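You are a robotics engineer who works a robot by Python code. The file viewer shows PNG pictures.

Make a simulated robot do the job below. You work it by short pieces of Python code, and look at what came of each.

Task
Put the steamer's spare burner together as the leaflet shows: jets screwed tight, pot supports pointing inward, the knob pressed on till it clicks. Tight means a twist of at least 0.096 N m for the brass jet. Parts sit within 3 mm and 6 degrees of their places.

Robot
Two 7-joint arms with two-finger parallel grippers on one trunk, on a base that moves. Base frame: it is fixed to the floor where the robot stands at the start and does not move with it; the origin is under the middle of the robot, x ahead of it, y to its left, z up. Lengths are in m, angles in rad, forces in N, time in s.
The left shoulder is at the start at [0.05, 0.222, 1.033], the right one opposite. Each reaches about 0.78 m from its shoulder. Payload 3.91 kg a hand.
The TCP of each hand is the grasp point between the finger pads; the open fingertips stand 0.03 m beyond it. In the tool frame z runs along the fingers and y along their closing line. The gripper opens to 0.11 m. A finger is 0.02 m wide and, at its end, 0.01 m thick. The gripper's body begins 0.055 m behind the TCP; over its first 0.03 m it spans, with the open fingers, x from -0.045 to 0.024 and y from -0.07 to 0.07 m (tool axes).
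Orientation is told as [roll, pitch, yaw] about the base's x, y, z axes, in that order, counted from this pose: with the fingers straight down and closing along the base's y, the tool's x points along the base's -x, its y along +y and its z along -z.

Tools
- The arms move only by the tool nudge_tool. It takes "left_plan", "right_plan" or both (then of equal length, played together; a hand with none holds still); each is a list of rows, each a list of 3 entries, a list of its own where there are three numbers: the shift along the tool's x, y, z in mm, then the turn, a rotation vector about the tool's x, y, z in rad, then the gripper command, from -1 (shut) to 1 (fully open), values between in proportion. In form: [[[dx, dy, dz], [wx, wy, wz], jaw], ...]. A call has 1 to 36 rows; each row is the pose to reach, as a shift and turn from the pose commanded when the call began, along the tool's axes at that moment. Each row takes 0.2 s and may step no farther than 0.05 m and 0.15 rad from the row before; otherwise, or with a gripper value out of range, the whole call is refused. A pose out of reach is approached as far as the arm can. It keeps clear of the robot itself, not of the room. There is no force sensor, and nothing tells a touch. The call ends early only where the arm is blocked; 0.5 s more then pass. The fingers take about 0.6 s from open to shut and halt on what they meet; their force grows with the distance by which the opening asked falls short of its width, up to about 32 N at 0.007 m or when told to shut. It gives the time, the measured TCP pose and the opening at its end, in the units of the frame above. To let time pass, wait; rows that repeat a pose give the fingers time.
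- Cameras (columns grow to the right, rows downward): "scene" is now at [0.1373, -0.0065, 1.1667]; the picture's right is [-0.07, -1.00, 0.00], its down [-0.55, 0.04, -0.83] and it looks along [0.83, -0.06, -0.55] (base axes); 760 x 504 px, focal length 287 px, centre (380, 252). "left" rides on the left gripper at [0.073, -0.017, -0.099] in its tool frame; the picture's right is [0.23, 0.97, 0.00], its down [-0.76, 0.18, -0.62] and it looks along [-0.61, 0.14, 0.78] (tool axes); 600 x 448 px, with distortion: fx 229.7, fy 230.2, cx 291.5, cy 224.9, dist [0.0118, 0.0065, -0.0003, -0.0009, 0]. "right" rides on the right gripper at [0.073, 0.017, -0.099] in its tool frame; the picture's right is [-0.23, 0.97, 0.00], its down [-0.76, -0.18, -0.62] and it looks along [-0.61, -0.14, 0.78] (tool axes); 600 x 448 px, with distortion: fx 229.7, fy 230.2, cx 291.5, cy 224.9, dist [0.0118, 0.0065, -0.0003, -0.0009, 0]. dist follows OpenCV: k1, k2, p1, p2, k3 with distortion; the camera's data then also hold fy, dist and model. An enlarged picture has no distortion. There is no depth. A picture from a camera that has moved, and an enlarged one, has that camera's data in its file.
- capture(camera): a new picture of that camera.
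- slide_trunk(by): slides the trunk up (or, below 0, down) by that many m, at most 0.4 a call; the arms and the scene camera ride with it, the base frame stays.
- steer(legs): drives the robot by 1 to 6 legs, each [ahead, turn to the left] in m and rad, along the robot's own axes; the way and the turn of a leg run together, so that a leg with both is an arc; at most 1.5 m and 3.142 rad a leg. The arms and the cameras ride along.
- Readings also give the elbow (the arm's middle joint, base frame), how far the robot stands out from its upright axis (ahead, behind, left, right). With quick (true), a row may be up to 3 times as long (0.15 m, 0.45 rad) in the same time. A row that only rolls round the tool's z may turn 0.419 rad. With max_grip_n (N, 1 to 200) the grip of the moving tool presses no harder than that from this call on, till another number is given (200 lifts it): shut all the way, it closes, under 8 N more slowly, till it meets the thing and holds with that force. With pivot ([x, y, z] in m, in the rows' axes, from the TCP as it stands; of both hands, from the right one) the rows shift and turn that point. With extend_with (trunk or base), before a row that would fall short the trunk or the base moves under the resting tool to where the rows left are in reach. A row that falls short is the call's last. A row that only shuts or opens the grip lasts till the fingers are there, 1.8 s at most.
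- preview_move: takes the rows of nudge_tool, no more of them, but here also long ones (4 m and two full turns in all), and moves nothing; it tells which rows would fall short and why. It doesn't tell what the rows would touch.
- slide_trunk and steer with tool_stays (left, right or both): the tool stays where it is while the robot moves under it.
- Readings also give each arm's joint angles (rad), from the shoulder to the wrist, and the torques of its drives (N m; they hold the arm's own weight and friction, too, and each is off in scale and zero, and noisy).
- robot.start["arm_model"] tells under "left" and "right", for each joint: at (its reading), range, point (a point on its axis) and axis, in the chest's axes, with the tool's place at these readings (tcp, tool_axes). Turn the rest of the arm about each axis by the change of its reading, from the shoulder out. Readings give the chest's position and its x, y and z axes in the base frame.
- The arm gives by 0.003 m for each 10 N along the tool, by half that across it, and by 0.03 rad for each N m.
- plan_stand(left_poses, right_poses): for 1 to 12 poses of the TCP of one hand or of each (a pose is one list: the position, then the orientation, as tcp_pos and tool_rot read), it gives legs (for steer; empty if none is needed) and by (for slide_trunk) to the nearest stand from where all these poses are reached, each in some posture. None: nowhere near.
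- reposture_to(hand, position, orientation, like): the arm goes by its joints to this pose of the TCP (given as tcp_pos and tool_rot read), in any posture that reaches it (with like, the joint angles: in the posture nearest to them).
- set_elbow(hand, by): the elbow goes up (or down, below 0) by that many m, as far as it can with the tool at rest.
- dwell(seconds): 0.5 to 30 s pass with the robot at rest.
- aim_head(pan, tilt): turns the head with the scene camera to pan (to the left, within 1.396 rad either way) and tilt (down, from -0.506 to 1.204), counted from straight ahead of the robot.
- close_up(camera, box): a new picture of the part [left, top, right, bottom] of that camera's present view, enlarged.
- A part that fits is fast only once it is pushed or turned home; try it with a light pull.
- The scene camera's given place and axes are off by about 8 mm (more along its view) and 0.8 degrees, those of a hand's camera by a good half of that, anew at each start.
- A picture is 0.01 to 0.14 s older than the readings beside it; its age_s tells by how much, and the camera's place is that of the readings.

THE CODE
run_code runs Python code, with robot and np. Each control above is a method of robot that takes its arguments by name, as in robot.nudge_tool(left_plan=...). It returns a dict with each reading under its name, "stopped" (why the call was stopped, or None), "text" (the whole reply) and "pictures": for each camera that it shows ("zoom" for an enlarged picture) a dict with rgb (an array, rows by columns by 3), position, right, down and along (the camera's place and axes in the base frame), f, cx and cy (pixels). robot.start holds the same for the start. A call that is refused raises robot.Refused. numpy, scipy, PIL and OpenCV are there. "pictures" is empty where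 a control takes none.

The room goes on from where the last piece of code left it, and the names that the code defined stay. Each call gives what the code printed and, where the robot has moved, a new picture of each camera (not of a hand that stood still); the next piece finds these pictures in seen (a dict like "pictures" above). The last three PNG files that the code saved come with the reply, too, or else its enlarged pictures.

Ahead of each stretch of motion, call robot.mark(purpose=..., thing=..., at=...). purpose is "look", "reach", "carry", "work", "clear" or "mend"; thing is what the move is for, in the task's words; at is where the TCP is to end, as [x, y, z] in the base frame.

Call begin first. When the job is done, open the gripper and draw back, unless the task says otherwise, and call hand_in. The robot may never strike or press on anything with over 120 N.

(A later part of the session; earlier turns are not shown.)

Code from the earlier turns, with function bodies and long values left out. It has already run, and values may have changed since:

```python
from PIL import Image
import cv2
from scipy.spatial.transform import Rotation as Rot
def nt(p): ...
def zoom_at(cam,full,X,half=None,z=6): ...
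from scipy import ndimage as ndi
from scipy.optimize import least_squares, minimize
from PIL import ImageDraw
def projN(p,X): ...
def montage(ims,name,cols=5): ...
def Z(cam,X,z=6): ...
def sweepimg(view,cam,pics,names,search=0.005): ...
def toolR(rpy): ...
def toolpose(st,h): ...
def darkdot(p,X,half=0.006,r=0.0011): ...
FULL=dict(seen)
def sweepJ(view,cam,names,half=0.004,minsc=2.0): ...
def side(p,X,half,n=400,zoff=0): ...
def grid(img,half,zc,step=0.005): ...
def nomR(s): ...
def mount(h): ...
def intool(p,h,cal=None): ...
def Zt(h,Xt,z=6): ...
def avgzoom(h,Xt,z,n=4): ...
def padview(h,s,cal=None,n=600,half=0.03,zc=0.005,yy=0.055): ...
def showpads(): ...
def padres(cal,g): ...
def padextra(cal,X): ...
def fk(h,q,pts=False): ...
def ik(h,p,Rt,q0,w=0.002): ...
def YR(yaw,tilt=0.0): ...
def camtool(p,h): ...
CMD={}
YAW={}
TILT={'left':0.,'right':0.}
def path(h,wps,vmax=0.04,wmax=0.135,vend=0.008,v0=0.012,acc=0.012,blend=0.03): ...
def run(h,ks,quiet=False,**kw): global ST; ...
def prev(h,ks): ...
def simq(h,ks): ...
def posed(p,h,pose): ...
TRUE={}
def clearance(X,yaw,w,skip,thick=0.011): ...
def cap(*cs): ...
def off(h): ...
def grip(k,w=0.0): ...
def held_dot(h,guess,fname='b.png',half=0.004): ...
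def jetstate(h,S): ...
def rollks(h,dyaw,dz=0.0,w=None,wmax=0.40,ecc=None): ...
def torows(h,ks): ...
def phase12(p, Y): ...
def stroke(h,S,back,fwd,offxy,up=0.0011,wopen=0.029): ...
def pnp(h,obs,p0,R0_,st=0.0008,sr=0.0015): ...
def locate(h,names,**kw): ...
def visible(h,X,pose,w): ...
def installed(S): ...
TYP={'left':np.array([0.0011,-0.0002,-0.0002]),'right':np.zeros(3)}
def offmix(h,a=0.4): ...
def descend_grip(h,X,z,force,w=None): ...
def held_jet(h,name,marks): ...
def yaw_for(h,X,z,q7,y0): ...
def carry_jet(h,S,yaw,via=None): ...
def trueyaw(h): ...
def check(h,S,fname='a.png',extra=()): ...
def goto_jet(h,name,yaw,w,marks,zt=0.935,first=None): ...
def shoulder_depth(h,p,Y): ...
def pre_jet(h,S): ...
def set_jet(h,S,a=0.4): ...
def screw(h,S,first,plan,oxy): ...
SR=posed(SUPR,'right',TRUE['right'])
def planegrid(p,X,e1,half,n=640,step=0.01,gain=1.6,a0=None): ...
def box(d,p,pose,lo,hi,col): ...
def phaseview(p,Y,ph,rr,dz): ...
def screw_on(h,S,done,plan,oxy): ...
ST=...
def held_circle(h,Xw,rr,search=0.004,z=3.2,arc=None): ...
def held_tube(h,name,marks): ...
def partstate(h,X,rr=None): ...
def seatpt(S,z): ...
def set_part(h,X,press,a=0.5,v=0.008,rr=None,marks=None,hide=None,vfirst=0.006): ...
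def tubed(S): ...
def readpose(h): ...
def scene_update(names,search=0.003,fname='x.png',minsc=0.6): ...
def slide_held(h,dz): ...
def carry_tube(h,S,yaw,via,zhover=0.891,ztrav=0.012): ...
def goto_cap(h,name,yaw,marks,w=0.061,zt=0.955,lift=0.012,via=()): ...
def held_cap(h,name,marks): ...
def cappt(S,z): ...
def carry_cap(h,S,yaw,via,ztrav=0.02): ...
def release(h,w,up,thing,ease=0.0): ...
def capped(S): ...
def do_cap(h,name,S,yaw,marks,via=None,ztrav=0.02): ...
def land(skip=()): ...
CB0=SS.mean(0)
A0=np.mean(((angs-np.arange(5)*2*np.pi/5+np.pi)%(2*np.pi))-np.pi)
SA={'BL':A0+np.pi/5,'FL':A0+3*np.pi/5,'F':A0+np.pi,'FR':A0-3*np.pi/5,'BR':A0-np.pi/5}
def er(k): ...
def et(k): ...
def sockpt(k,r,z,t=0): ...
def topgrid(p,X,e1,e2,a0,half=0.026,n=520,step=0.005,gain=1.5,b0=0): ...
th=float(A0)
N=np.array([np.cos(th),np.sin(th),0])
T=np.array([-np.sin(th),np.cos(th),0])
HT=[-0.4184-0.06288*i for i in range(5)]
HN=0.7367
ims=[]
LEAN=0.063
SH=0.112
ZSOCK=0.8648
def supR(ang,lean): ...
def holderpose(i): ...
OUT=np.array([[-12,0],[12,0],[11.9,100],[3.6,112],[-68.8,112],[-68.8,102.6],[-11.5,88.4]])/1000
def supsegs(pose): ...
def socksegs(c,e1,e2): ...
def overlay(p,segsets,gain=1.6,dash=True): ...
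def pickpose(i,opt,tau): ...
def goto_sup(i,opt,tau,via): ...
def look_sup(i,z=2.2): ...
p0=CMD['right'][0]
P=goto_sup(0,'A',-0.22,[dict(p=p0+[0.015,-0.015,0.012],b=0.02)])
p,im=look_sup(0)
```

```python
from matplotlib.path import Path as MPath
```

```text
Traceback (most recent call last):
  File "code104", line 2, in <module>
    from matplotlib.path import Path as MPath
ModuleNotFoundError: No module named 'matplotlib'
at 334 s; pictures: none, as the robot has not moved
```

```python
def inpoly(P,poly):
    x,y=P[...,0],P[...,1]; c=np.zeros(x.shape,bool)
    for (x1,y1),(x2,y2) in zip(poly,np.roll(poly,-1,0)):
        if y1!=y2: c^=((y1>y)!=(y2>y))&(x<(x2-x1)*(y-y1)/(y2-y1)+x1)
    return c
def vis_pts(cam,X,sups,tool=None,w=0.008,boxes=()):
    L_=np.linalg.norm(X-cam,axis=1)[:,None,None]; d=(cam-X)[:,None,:]/L_
    P=X[:,None,:]+d*np.arange(0.002,0.26,0.001)[None,:,None]; ok=np.arange(0.002,0.26,0.001)[None,:]<L_[:,:,0]
    hid=np.zeros(P.shape[:2],bool)
    for o,Rs in sups:
        Q=(P-o)@Rs; q=Q[...,[0,2]]
        ins=inpoly(q,OUT)
        for dd in ([.0003,0],[-.0003,0],[0,.0003],[0,-.0003]): ins&=inpoly(q+dd,OUT)
        hid|=ins&(abs(Q[...,1])<0.00385)
    if tool is not None:
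        Q=(P-tool[0])@tool[1]
        hid|=(abs(Q[...,0])<0.011)&(abs(Q[...,1])>w/2-0.0005)&(abs(Q[...,1])<w/2+0.016)&(Q[...,2]<0.031)
        hid|=(Q[...,0]<0.025)&(Q[...,0]>-0.046)&(abs(Q[...,1])<0.07)&(Q[...,2]<-0.054)
    for c,e1,e2,hs in boxes:
        Q=P-c; hid|=(abs(Q@e1)<hs[0])&(abs(Q@e2)<hs[1])&(Q[...,2]<0)&(Q[...,2]>-hs[2])
    return ~(hid&ok).any(1)
def sample(segs,step=0.002):
    idx=[];us=[]
    for k,(a,b) in enumerate(segs):
        L_=np.linalg.norm(b-a); n=max(int(L_/step),6)
        for u in (np.arange(n)+.5)/n:
            if 0.0007<u*L_<L_-0.0007: idx.append(k);us.append(u)
    return np.array(idx),np.array(us)
def segpts(segs,idx,us):
    A=np.array(segs); return A[idx,0]+(A[idx,1]-A[idx,0])*us[:,None],A[idx,1]-A[idx,0]
def edgefit(p,segfun,sig,visfun,wins=(0.002,0.0012,0.0007,0.0005),x0=None,gmin=0.06,step=0.002):
    f=np.sqrt(p['rgb'].astype(np.float32)+5); H,W=f.shape[:2]
    gx=np.stack([ndi.gaussian_filter(f[...,k],1.2,order=(0,1)) for k in range(3)],-1); gy=np.stack([ndi.gaussian_filter(f[...,k],1.2,order=(1,0)) for k in range(3)],-1)
    x=np.zeros(len(sig)) if x0 is None else np.array(x0,float); idx,us=sample(segfun(x),step)
    X,D=segpts(segfun(x),idx,us); uv=projN(p,X); keep=visfun(X)&(uv[:,0]>6)&(uv[:,0]<W-6)&(uv[:,1]>6)&(uv[:,1]<H-6); idx,us=idx[keep],us[keep]
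    for win in wins:
        X,D=segpts(segfun(x),idx,us); uv=projN(p,X); tg=projN(p,X+D/np.linalg.norm(D,axis=1)[:,None]*1e-4)-uv; tg/=np.linalg.norm(tg,axis=1)[:,None]; nr=np.stack([-tg[:,1],tg[:,0]],1)
        ppm=p['f']/((X-p['position'])@p['along']); s=np.linspace(-1,1,81)[None,:]*(win*ppm)[:,None]
        G=0
        for sh in (-2,0,2):
            mu=(uv[:,0:1]-0.5+s*nr[:,0:1]+sh*tg[:,0:1]).astype(np.float32); mv=(uv[:,1:2]-0.5+s*nr[:,1:2]+sh*tg[:,1:2]).astype(np.float32)
            G=G+cv2.remap(gx,mu,mv,cv2.INTER_LINEAR)*nr[:,0,None,None]+cv2.remap(gy,mu,mv,cv2.INTER_LINEAR)*nr[:,1,None,None]
        G=np.linalg.norm(G,axis=-1)/3; sc=G*np.exp(-0.5*np.linspace(-1,1,81)**2*1.2); j=sc.argmax(1); g=G[np.arange(len(j)),j]
        good=(j>0)&(j<80)&(g>gmin); tgt=uv+s[np.arange(len(j)),j][:,None]*nr; wt=np.sqrt(np.clip(g/0.5,0,1))*good
        def res(x):
            X,_=segpts(segfun(x),idx,us); e=((projN(p,X)-tgt)*nr).sum(1)/ppm/0.0003
            return np.concatenate([wt*np.sign(e)*np.sqrt(np.log1p(e*e))*0.5,x/sig])
        o=least_squares(res,x,x_scale=np.array(sig)); x=o.x
    sd=np.sqrt(np.diag(np.linalg.inv(o.jac.T@o.jac))); X,_=segpts(segfun(x),idx,us); e=((projN(p,X)-tgt)*nr).sum(1)/ppm
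    return x,sd,dict(n=int(good.sum()),N=len(good),med=round(float(np.median(abs(e[good]))*1000),2) if good.any() else None,X=X)
def pert(pose,x):
    o,Rs=pose; piv=o+Rs@np.array([0,0,0.096]); R2=Rs@Rot.from_rotvec(x[3:6]).as_matrix()
    return piv+Rs@x[:3]-R2@np.array([0,0,0.096]),R2
def drawpts(p,Xs,gain=2):
    im=Image.fromarray(np.clip(p['rgb']*float(gain),0,255).astype(np.uint8)).resize((p['rgb'].shape[1]*2,p['rgb'].shape[0]*2),Image.BICUBIC); d=ImageDraw.Draw(im)
    for X,col in Xs:
        for u,v in projN(p,X)*2: d.rectangle([u-1,v-1,u,v],fill=col)
    return im
def fit_support(pose,sig,boxes=(),z=2.0,aim=(-0.02,0,0.075),wins=(0.002,0.0012,0.0007,0.0005)):
    h='right'; full=posed(FULL[h],h,TRUE[h]); o,Rs=pose
    p=posed(zoom_at(h,full,o+Rs@np.array(aim),z=z),h,TRUE[h])
    x,sd,info=edgefit(p,lambda x:supsegs(pert(pose,x)),np.array(sig),lambda X:vis_pts(p['position'],X,[pose],TRUE[h],ST['right_gripper_width']+0.001,boxes),wins=wins)
    print('support fit (u,v,w mm; mrad)',np.round(x*1000,2),'sd',np.round(sd*1000,2),{k:v for k,v in info.items() if k!='X'})
    return pert(pose,x),p,info['X']
def holderbox(i): return (HN*N+HT[i]*T+[0,0,0.831],N,T,(0.0174,0.0094,0.03))
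sp,p,X=fit_support(holderpose(0),[.001,.001,.001,.01,.003,.01],[holderbox(0)])
drawpts(p,[(X,(0,255,0))]).save('a.png')
```

```text
support fit (u,v,w mm; mrad) [ 0.21  0.64  0.14  1.12 -0.29 -1.02] sd [0.26 0.09 0.55 2.4  2.95 2.4 ] {'n': 200, 'N': 208, 'med': 0.07}
at 334 s; pictures: a.png
```

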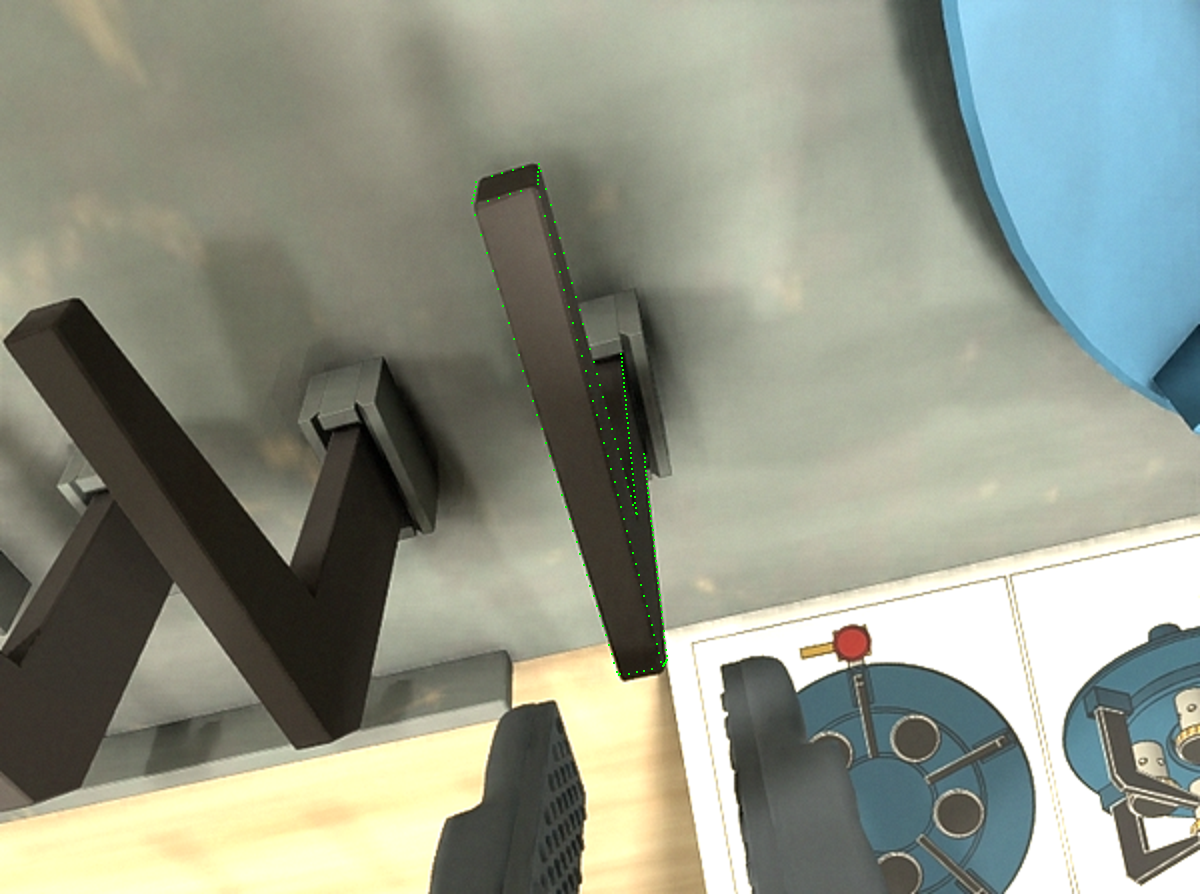

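```python
SUP={}
def hover_fix(i):
    hp=holderpose(i); sp,p,X=fit_support(hp,[.001,.001,.001,.01,.003,.01],[holderbox(i)],wins=(0.003,0.0015,0.0008,0.0005))
    a=np.array([0,0,0.096]); d=(sp[0]+sp[1]@a)-(hp[0]+hp[1]@a); assert np.linalg.norm(d)<0.003
    TRUE['right']=(TRUE['right'][0]-d,TRUE['right'][1]); print('offset',np.round(off('right')*1000,2)); drawpts(p,[(X,(0,255,0))]).save('x.png')
def grip_sup(i,P):
    descend_grip('right',P,P[2],200)
    assert 0.005<ST['right_gripper_width']<0.010
    cap('right'); TRUE['right']=readpose('right')
    sp,p,X=fit_support(holderpose(i),[.001,.0015,.001,.01,.003,.01],[holderbox(i)],z=1.6,aim=(-0.025,0,0.085),wins=(0.003,0.0015,0.0008,0.0005))
    drawpts(p,[(X,(0,255,0))]).save('a.png'); store_sup(sp)
def store_sup(sp):
    p1,R1=TRUE['right']; SUP['o']=R1.T@(sp[0]-p1); SUP['R']=R1.T@sp[1]
    print('foot in tool',np.round(SUP['o']*1000,2),'\n',np.round(SUP['R'],4))
TRUE['right']=(TRUE['right'][0]-(0.00021*N+0.00064*T),TRUE['right'][1])
grip_sup(0,P)
```

```text
t=335.3 rows=5 cmd=[ 0.7911 -0.2697  0.9181  0.1946 -0.283   0.    ] err mm=[-0.5 -0.6  1.2] mrad=[-2. -4.  1.] w=0.0077
   q=[1.573, 0.714, -1.663, 1.548, -1.789, 1.295, -2.262] tau=[14.34, -0.46, 6.39, 0.9, -0.02, -0.27, 0.08]
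support fit (u,v,w mm; mrad) [ 0.24 -0.    0.03 -4.87 -0.49 -3.26] sd [0.35 0.16 0.66 3.   2.94 3.19] {'n': 168, 'N': 173, 'med': 0.09}
foot in tool [ 18.72  -0.2  109.49] 
 [[-0.9754 -0.0025 -0.2206]
 [-0.0031  1.      0.0024]
 [ 0.2206  0.003  -0.9754]]
at 335 s; pictures: scene, right, a.png
```

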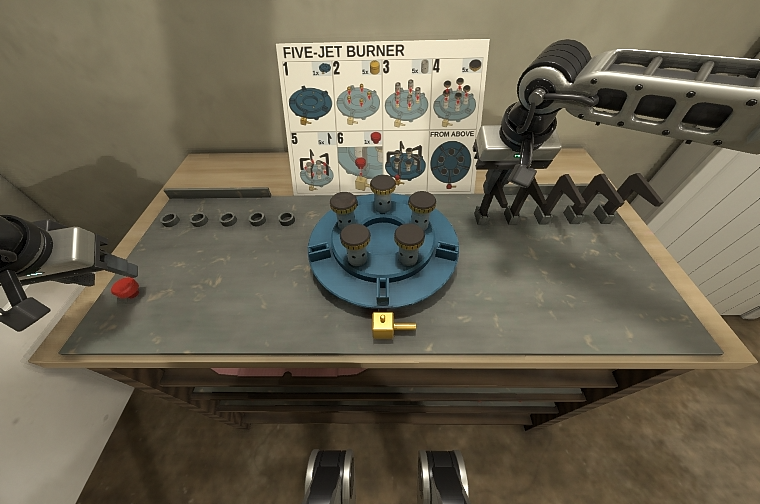

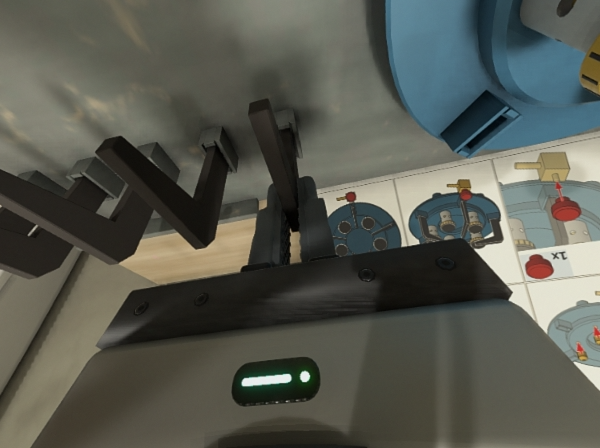

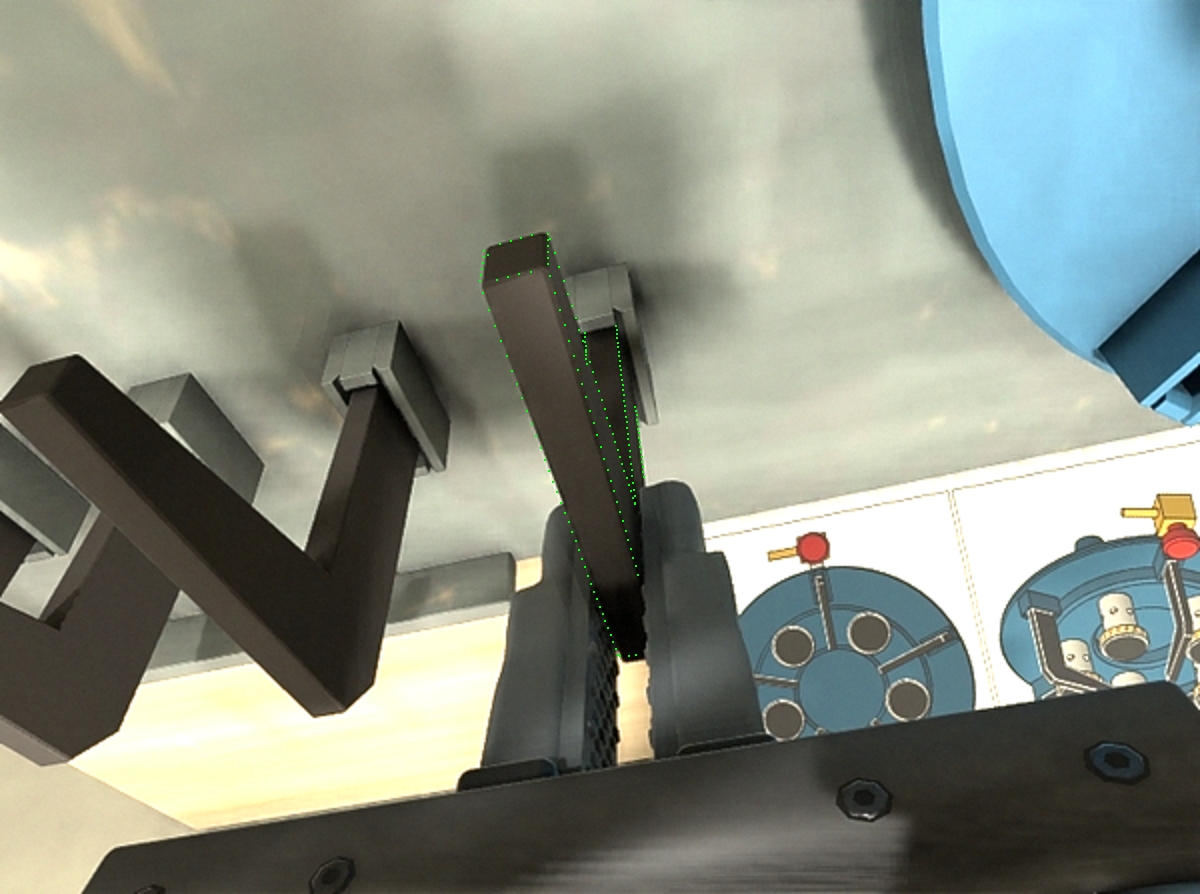

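```python
def suppose():
    p1,R1=TRUE['right']; return p1+R1@SUP['o'],R1@SUP['R']
def place_angles(k,yawnear):
    Rt=supR(SA[k],0)@SUP['R'].T
    o=least_squares(lambda x:Rot.from_matrix(YR(*x)@Rt.T).as_rotvec(),[yawnear,TILT['right']]); return o.x
RS=0.116
def carry_sup(k,yawnear,zfoot,via=(),b=0.03,liftyaw=0.0):
    h='right'; yaw,tilt=place_angles(k,yawnear); Rt=YR(yaw,tilt); print('yaw,tilt',yaw,tilt)
    end=sockpt(k,RS,ZSOCK+0.007)-Rt@SUP['o']-TYP[h]; p0=CMD[h][0]; dz=zfoot-(ZSOCK+0.007)
    robot.mark(purpose='carry',thing='pot support',at=list(end-[0,0,0.029]))
    w=[dict(p=p0+[0,0,0.032],b=0.004,v=0.012),dict(p=[p0[0],p0[1],end[2]+dz],yaw=YAW[h]+liftyaw,b=b)]+[dict(v_,p=np.array([*v_['p'][:2],end[2]+dz])) for v_ in via]+[dict(p=end+[0,0,dz],yaw=yaw,tilt=tilt,b=min(b,dz*0.5)),dict(p=end,v=0.018)]
    ks=path(h,w,vend=0.003,v0=0.005,wmax=0.14)
    print(np.round([[*nt(k_[:3]+YR(k_[3],k_[4])@SUP['o']),k_[3]] for k_ in ks],3).tolist())
    r=robot.preview_move(right_plan=torows(h,ks[:36])); print(len(ks),r['text'],simq(h,ks)[0])
    assert 'every row is in reach' in r['text']
    run(h,ks)
def sock_look(k,fname='a.png',refit=True):
    h='right'; cap(h); TRUE[h]=readpose(h); c=sockpt(k,RS,ZSOCK)
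    sp=suppose(); full=posed(FULL[h],h,TRUE[h])
    if refit:
        sp,p,X=fit_support(sp,[.0005,.0003,.0005,.003,.004,.003],[(c,er(k),et(k),(0.0174,0.0094,0.03))],z=1.6,aim=(-0.02,0,0.07),wins=(0.0015,0.001,0.0006)); store_sup(sp); drawpts(p,[(X,(0,255,0))]).save('x.png')
    p=posed(zoom_at(h,full,c,z=6),h,TRUE[h]); vis=lambda X:vis_pts(p['position'],X,[sp],TRUE[h],0.009)
    x,sd,info=edgefit(p,lambda x:socksegs(c+x[0]*er(k)+x[1]*et(k),er(k),et(k)),np.array([.002,.002]),vis,wins=(0.0022,0.0012,0.0007,0.0005),step=0.001)
    d=x[0]*er(k)+x[1]*et(k); print('socket seen at (r,t)',np.round(x*1000,2),'sd',np.round(sd*1000,2),info['n'],info['N'],info['med'])
    segs=supsegs(sp); idx,us=sample(segs,0.001); X,_=segpts(segs,idx,us); X=X[X[:,2]<sp[0][2]+0.04]; X=X[vis_pts(p['position'],X,[sp],TRUE[h],0.009,[(c+d,er(k),et(k),(0.0174,0.0094,0.03))] if sp[0][2]<ZSOCK else [])]
    drawpts(p,[(info['X'],(255,255,0)),(X,(0,255,0))],gain=1.6).save(fname)
    TRUE[h]=(TRUE[h][0]-d,TRUE[h][1]); o,Rs=suppose(); e=o-c
    print('foot - socket top (r,t,z mm)',np.round([e@er(k)*1000,e@et(k)*1000,e[2]*1000],2),'attitude mrad',np.round(Rot.from_matrix(supR(SA[k],0).T@Rs).as_rotvec()*1000,1),'offset',np.round(off(h)*1000,2))
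    return e
carry_sup('BL',0.82,0.94)
e=sock_look('BL')
```

```text
yaw,tilt 0.8260008972315239 -0.22243905339207323
[[0.737, -0.418, 0.817, 0.195], [0.737, -0.418, 0.828, 0.195], [0.737, -0.418, 0.84, 0.195], [0.737, -0.418, 0.861, 0.195], [0.737, -0.418, 0.892, 0.195], [0.737, -0.413, 0.929, 0.206], [0.738, -0.377, 0.94, 0.286], [0.738, -0.339, 0.94, 0.375], [0.739, -0.3, 0.94, 0.464], [0.74, -0.262, 0.94, 0.553], [0.741, -0.224, 0.94, 0.641], [0.741, -0.186, 0.94, 0.73], [0.742, -0.154, 0.934, 0.805], [0.742, -0.145, 0.913, 0.826], [0.742, -0.145, 0.896, 0.826], [0.742, -0.145, 0.88, 0.826], [0.742, -0.145, 0.872, 0.826]]
17 every row is in reach [ 1.6577 -0.076  -1.5591  0.8629 -1.5773  1.4194 -2.8236]
t=339.2 rows=17 cmd=[ 0.7522 -0.0028  0.9824  0.826  -0.2224  0.    ] err mm=[0.1 0.  0.6] mrad=[ 3. -0. -3.] w=0.0077
   q=[1.655, -0.079, -1.564, 0.855, -1.576, 1.414, -2.826] tau=[16.54, -0.23, 5.52, 0.12, 0.04, -0.3, -0.01]
support fit (u,v,w mm; mrad) [ 0.08 -0.07 -0.08  0.95 -0.8  -0.16] sd [0.25 0.1  0.42 1.45 3.28 2.04] {'n': 198, 'N': 217, 'med': 0.09}
foot in tool [ 18.59  -0.18 109.6 ] 
 [[-0.9755 -0.0029 -0.2198]
 [-0.0032  1.      0.0014]
 [ 0.2198  0.0021 -0.9755]]
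socket seen at (r,t) [0.32 1.36] sd [0.15 0.1 ] 93 107 0.21
foot - socket top (r,t,z mm) [ 0.51 -0.66  7.33] attitude mrad [-0.2 -1.6 -3. ] offset [ 1.57 -1.16  0.7 ]
at 339 s; pictures: scene, right, x.png, a.png
```

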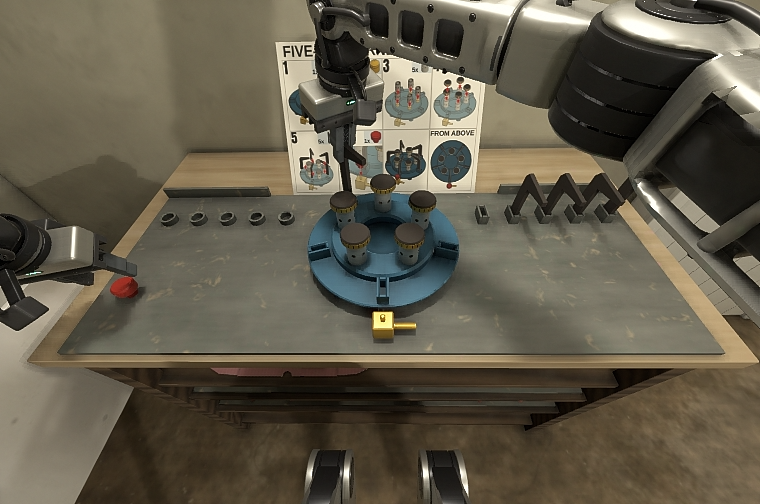

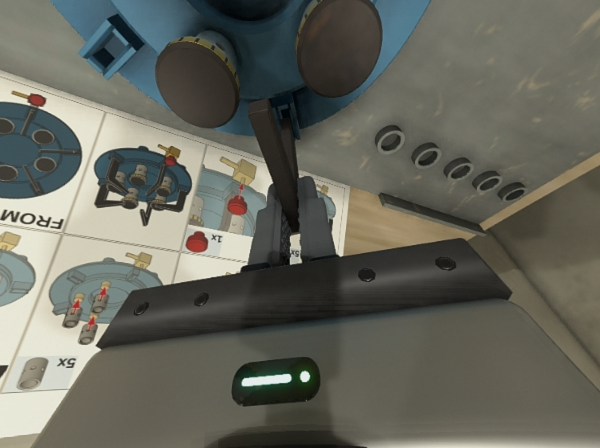

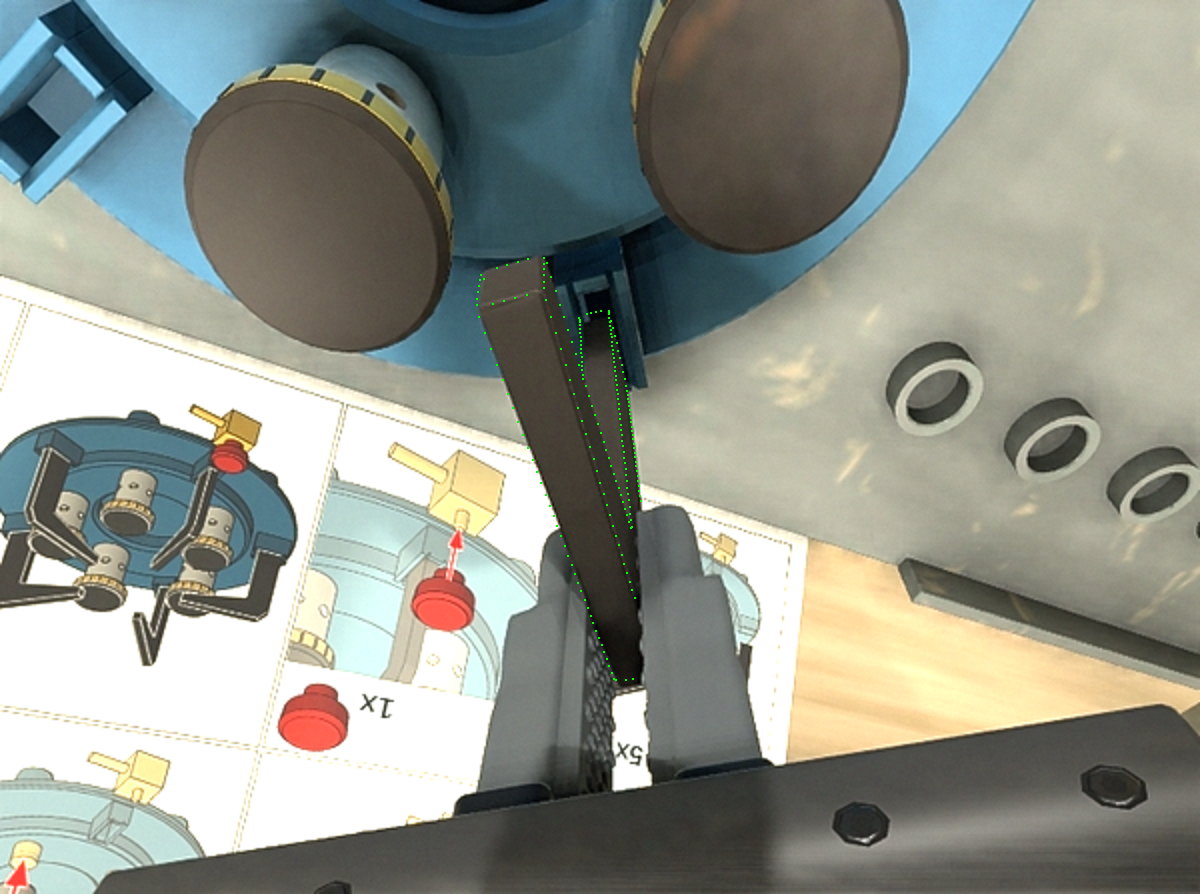

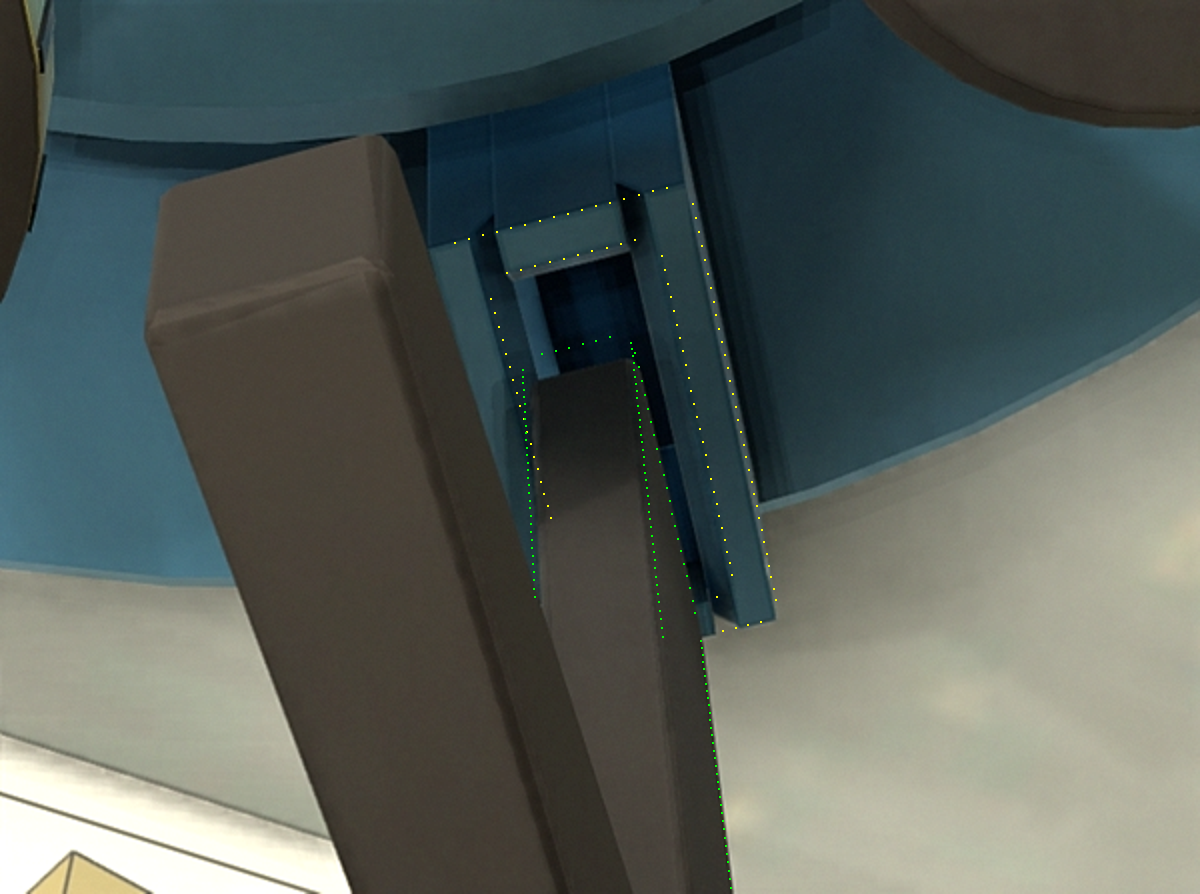

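```python
ZFOOT=ZSOCK-0.0215
def set_sup(k,press=0.0015,a=0.5):
    h='right'; Rt=CMD[h][1]; Rtrue=TRUE[h][1]; p0=CMD[h][0]
    tgt=sockpt(k,RS,ZFOOT-press)-Rtrue@SUP['o']-offmix(h,a)
    run(h,path(h,[dict(p=[tgt[0],tgt[1],p0[2]-0.005],b=0.002,v=0.004),dict(p=[tgt[0],tgt[1],p0[2]-0.013],b=0.002,v=0.004),dict(p=tgt,v=0.007)],vend=0.0015,v0=0.004,acc=0.004))
    return sock_look(k)
e=set_sup('BL')
```

```text
t=340.9 rows=7 cmd=[ 0.7517 -0.0029  0.9523  0.826  -0.2224  0.    ] err mm=[-1.3 -0.3  0.9] mrad=[-0. -1. -2.] w=0.0077
   q=[1.606, -0.066, -1.592, 0.888, -1.604, 1.365, -2.803] tau=[16.53, -0.03, 5.32, 0.86, 0.17, -0.35, 0.08]
support fit (u,v,w mm; mrad) [ 0.05 -0.02 -0.04  0.48 -0.83  0.29] sd [0.27 0.1  0.42 1.98 3.75 2.07] {'n': 163, 'N': 171, 'med': 0.1}
foot in tool [ 18.46  -0.15 109.68] 
 [[-0.9757 -0.0027 -0.219 ]
 [-0.003   1.      0.001 ]
 [ 0.219   0.0016 -0.9757]]
socket seen at (r,t) [-0.26  1.16] sd [0.15 0.08] 83 83 0.03
foot - socket top (r,t,z mm) [ -0.35   0.21 -22.42] attitude mrad [-2.3 -1.8 -2.7] offset [ 0.56 -0.96  1.13]
at 341 s; pictures: scene, right, x.png, a.png
```

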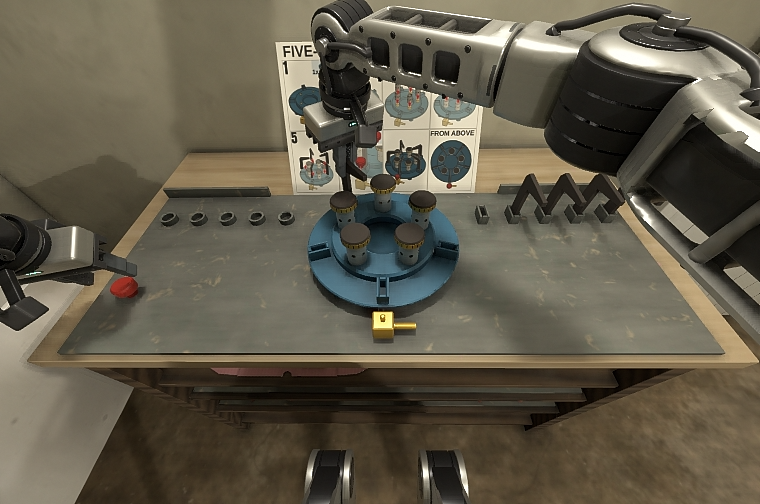

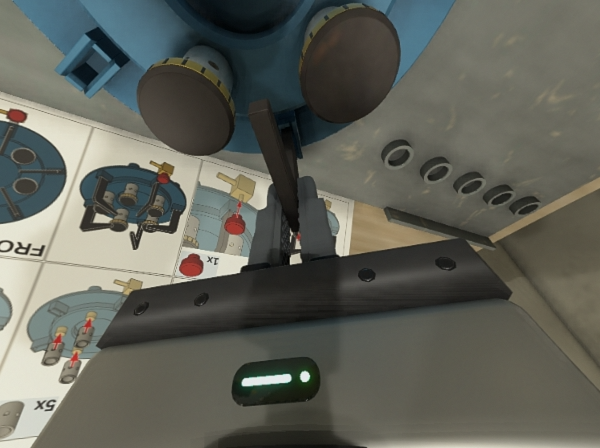

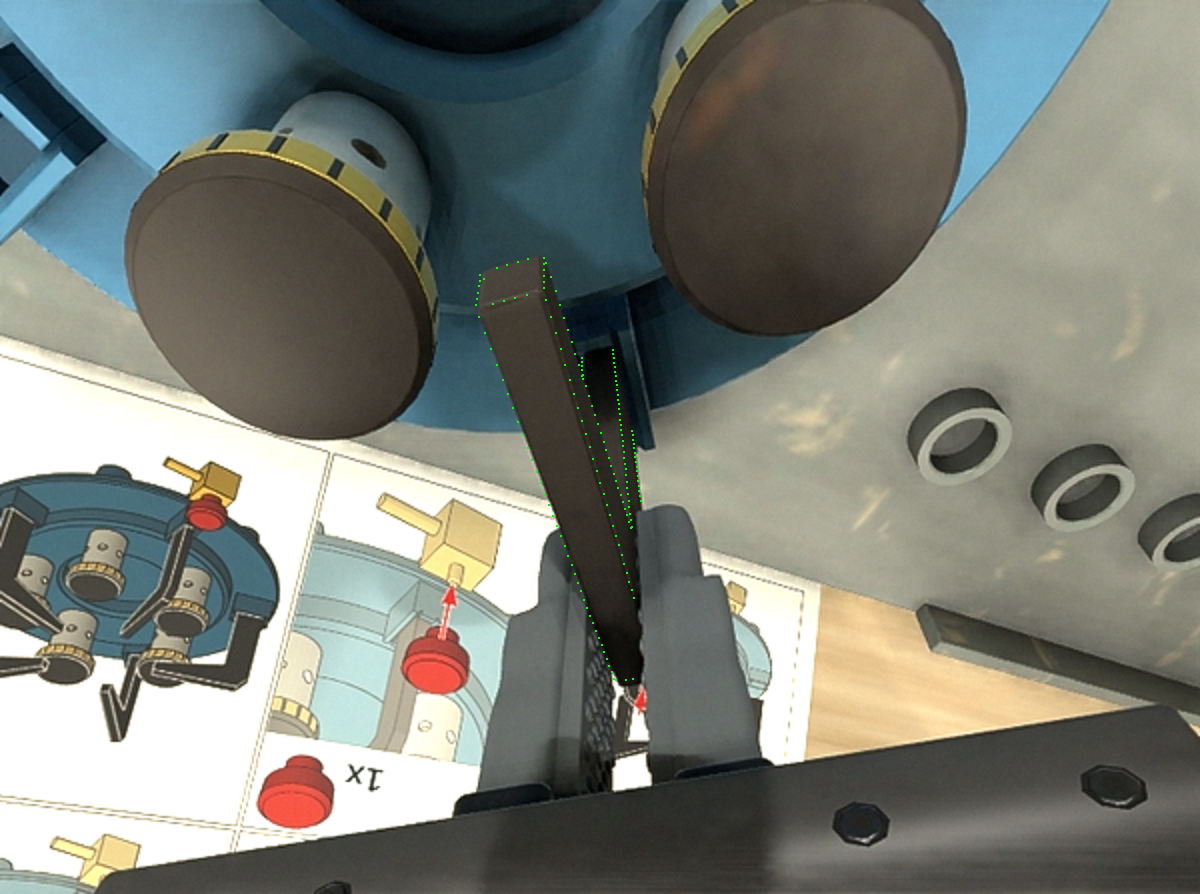

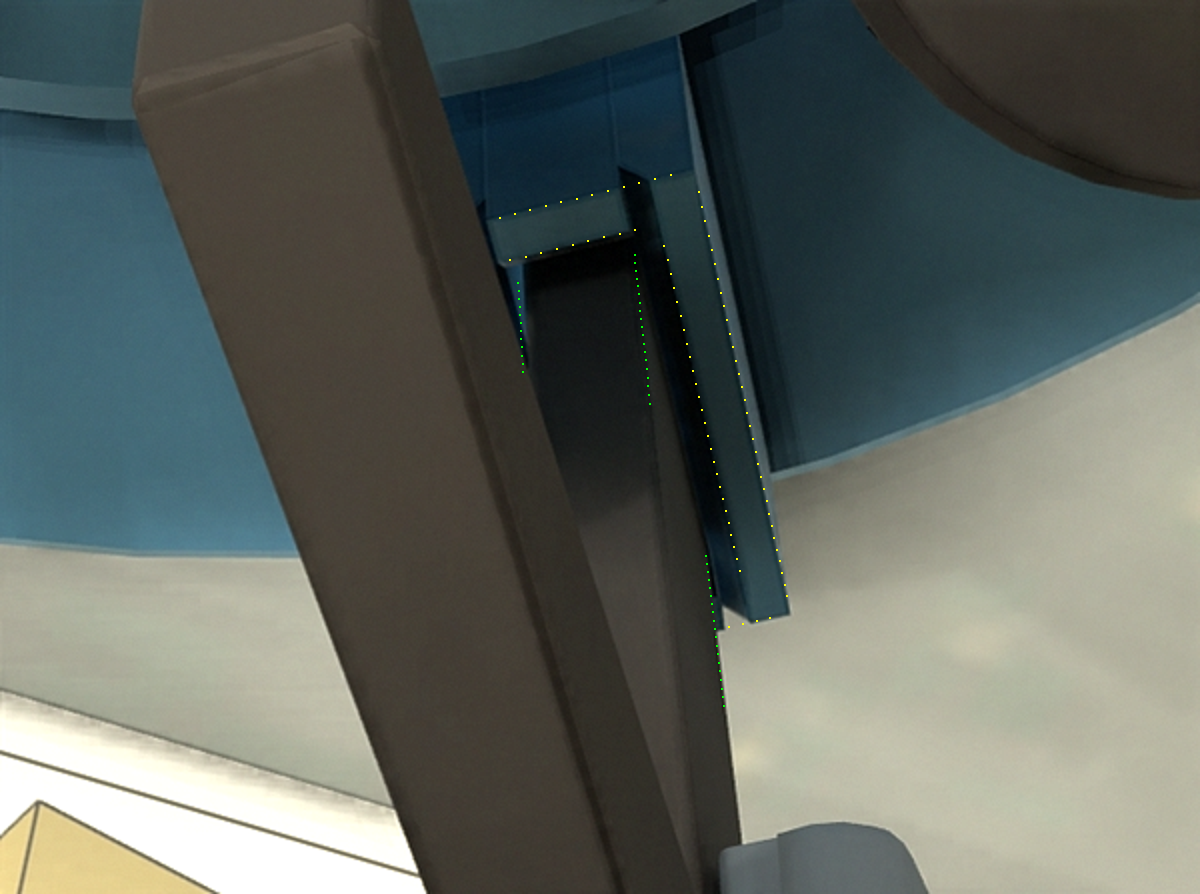

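```python
locate('right',['R2','R3','R4','R5','CS0','CS1'],search=0.004); print(suppose()[0][2]-ZSOCK)
robot.mark(purpose='work',thing='pot support',at=list(CMD['right'][0]-[0,0,0.001]))
run('right',path('right',[dict(p=CMD['right'][0]+[0.0002,0.0002,-0.0025],v=0.002)],vend=0.001,v0=0.002))
locate('right',['R2','R3','R4','R5','CS0','CS1'],search=0.004); print(suppose()[0][2]-ZSOCK)
e=sock_look('BL')
```

```text
locate right: true-read mm [ 1.1 -0.4 -0.1] true-cmd mm [ 0.67 -0.73  1.08] mrad [-1.2 -1.5 -0.1] {'R2': 0.03, 'R3': 0.04, 'R4': 0.04, 'R5': 0.04, 'CS0': 0.09, 'CS1': 0.36}
-0.022473849525226908
t=341.5 rows=2 cmd=[ 0.7519 -0.0027  0.9498  0.826  -0.2224  0.    ] err mm=[-1.7 -0.5  3.4] mrad=[-0. -5. -2.] w=0.0077
   q=[1.606, -0.065, -1.593, 0.894, -1.607, 1.361, -2.8] tau=[13.27, -0.88, 4.57, 1.06, 0.39, -0.17, 0.08]
locate right: true-read mm [ 0.9 -0.4 -0.8] true-cmd mm [ 0.13 -0.95  2.96] mrad [-0.9 -5.7  0.3] {'R2': 0.05, 'R3': 0.03, 'R4': 0.03, 'R5': 0.09, 'CS0': 0.22, 'CS1': 0.54}
-0.023064196085339383
support fit (u,v,w mm; mrad) [ 0.04 -0.01 -0.06  0.47 -0.87  0.24] sd [0.27 0.1  0.42 1.96 3.76 2.08] {'n': 164, 'N': 171, 'med': 0.1}
foot in tool [ 18.35  -0.12 109.76] 
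 [[-0.9759 -0.0025 -0.2182]
 [-0.0027  1.      0.0005]
 [ 0.2182  0.0011 -0.9759]]
socket seen at (r,t) [0.3  1.05] sd [0.15 0.08] 83 83 0.04
foot - socket top (r,t,z mm) [ -0.39   0.2  -22.27] attitude mrad [-3.8 -6.6 -1.8] offset [-0.17 -1.48  3.81]
at 341 s; pictures: scene, x.png, a.png
```

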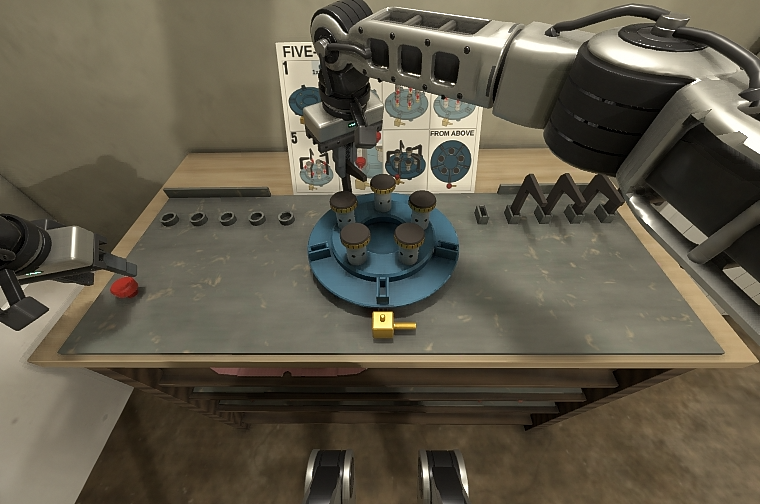

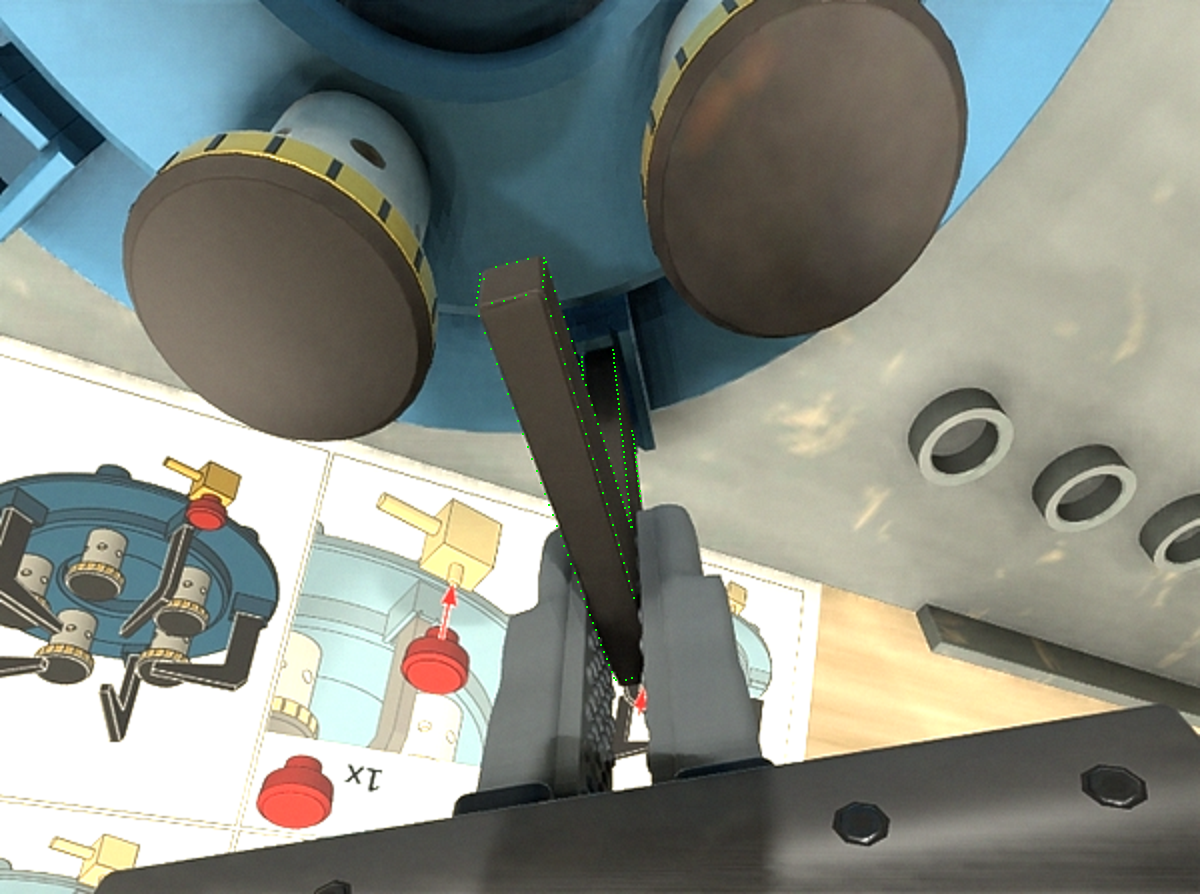

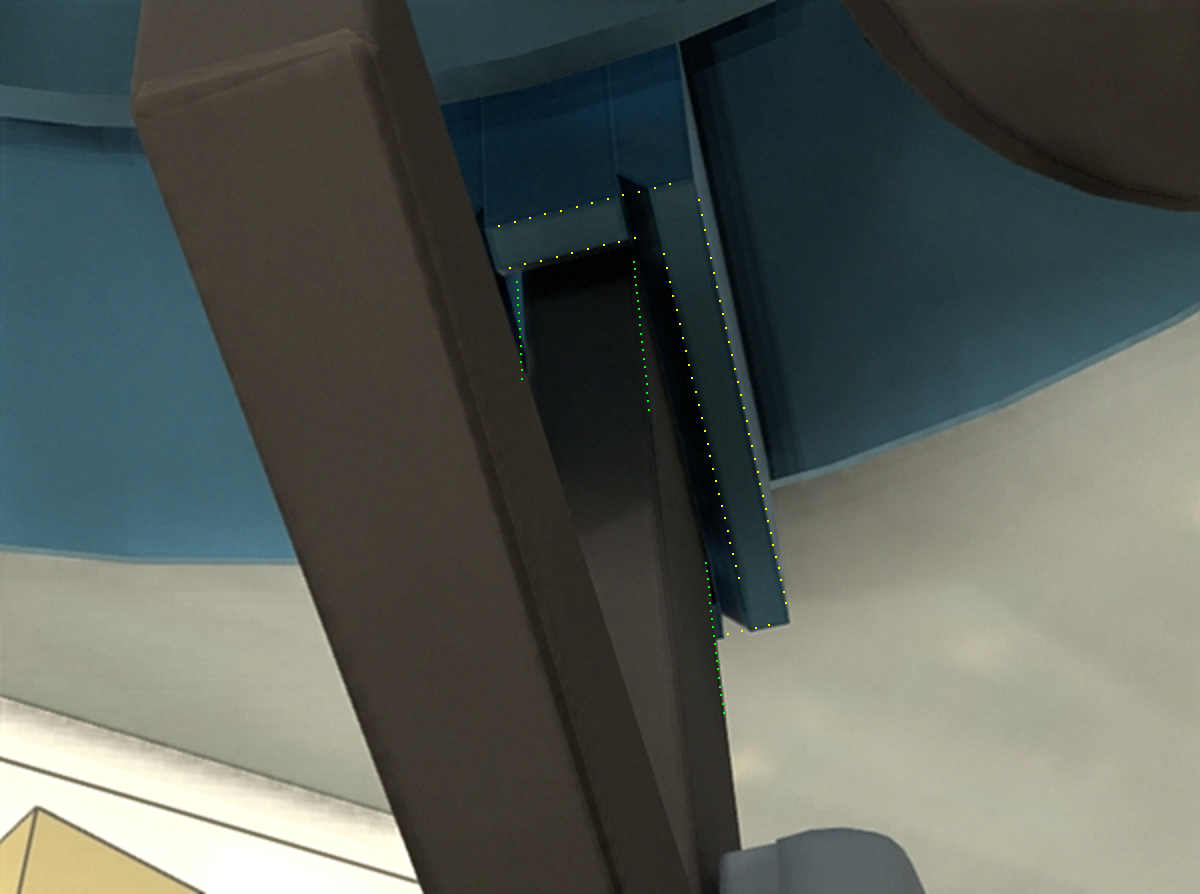

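```python
ZFOOT=ZSOCK-0.0226
def seated_pose(k): return sockpt(k,RS,ZFOOT),supR(SA[k],0)
def check_seated(k):
    cap('right'); locate('right',['R2','R3','R4','V','CS0','CS1','CS2','CS3','CS4'],search=0.004,fname='x.png')
    best=None; c=sockpt(k,RS,ZSOCK); full=posed(FULL['right'],'right',TRUE['right']); o,Rs=seated_pose(k)
    p=posed(zoom_at('right',full,o+Rs@[-0.02,0,0.075],z=2.0),'right',TRUE['right'])
    for lean in (0,0.03,0.06):
        pose=(o,supR(SA[k],lean))
        x,sd,info=edgefit(p,lambda x:supsegs(pert(pose,x)),np.array([.001,.002,.0007,.02,.015,.02]),lambda X:vis_pts(p['position'],X,[pose],TRUE['right'],ST['right_gripper_width'],[(c,er(k),et(k),(0.0174,0.0094,0.03))]),wins=(0.003,0.0015,0.0008,0.0005))
        o2,R2=pert(pose,x); top=o2+R2@[0,0,SH]-(o+[0,0,SH])
        print(lean,'att mrad',np.round(Rot.from_matrix(Rs.T@R2).as_rotvec()*1000,0),'top off',np.round(Rs.T@top*1000,1),info['n'],info['N'],info['med'])
        if best is None or info['n']>best[0]: best=(info['n'],info['X'])
    drawpts(p,[(best[1],(0,255,0))]).save('a.png')
release('right',0.024,0.045,'pot support',ease=0.002)
check_seated('BL')
```

```text
locate right: true-read mm [-0.  -0.9 -0.9] true-cmd mm [ 0.39 -1.69  1.75] mrad [-1.   2.5  0.2] {'R2': 0.04, 'R3': 0.03, 'R4': 0.04, 'CS0': 0.07, 'CS1': 0.29}
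0 att mrad [-1. -3. -2.] top off [-1.1  0.2 -0.5] 184 208 0.05
0.03 att mrad [ -5. -33.   2.] top off [-3.1  0.3  0.2] 187 208 0.05
0.06 att mrad [ -4. -55.   6.] top off [-5.1  0.3  0.2] 190 216 0.04
at 343 s; pictures: scene, right, x.png, a.png
```

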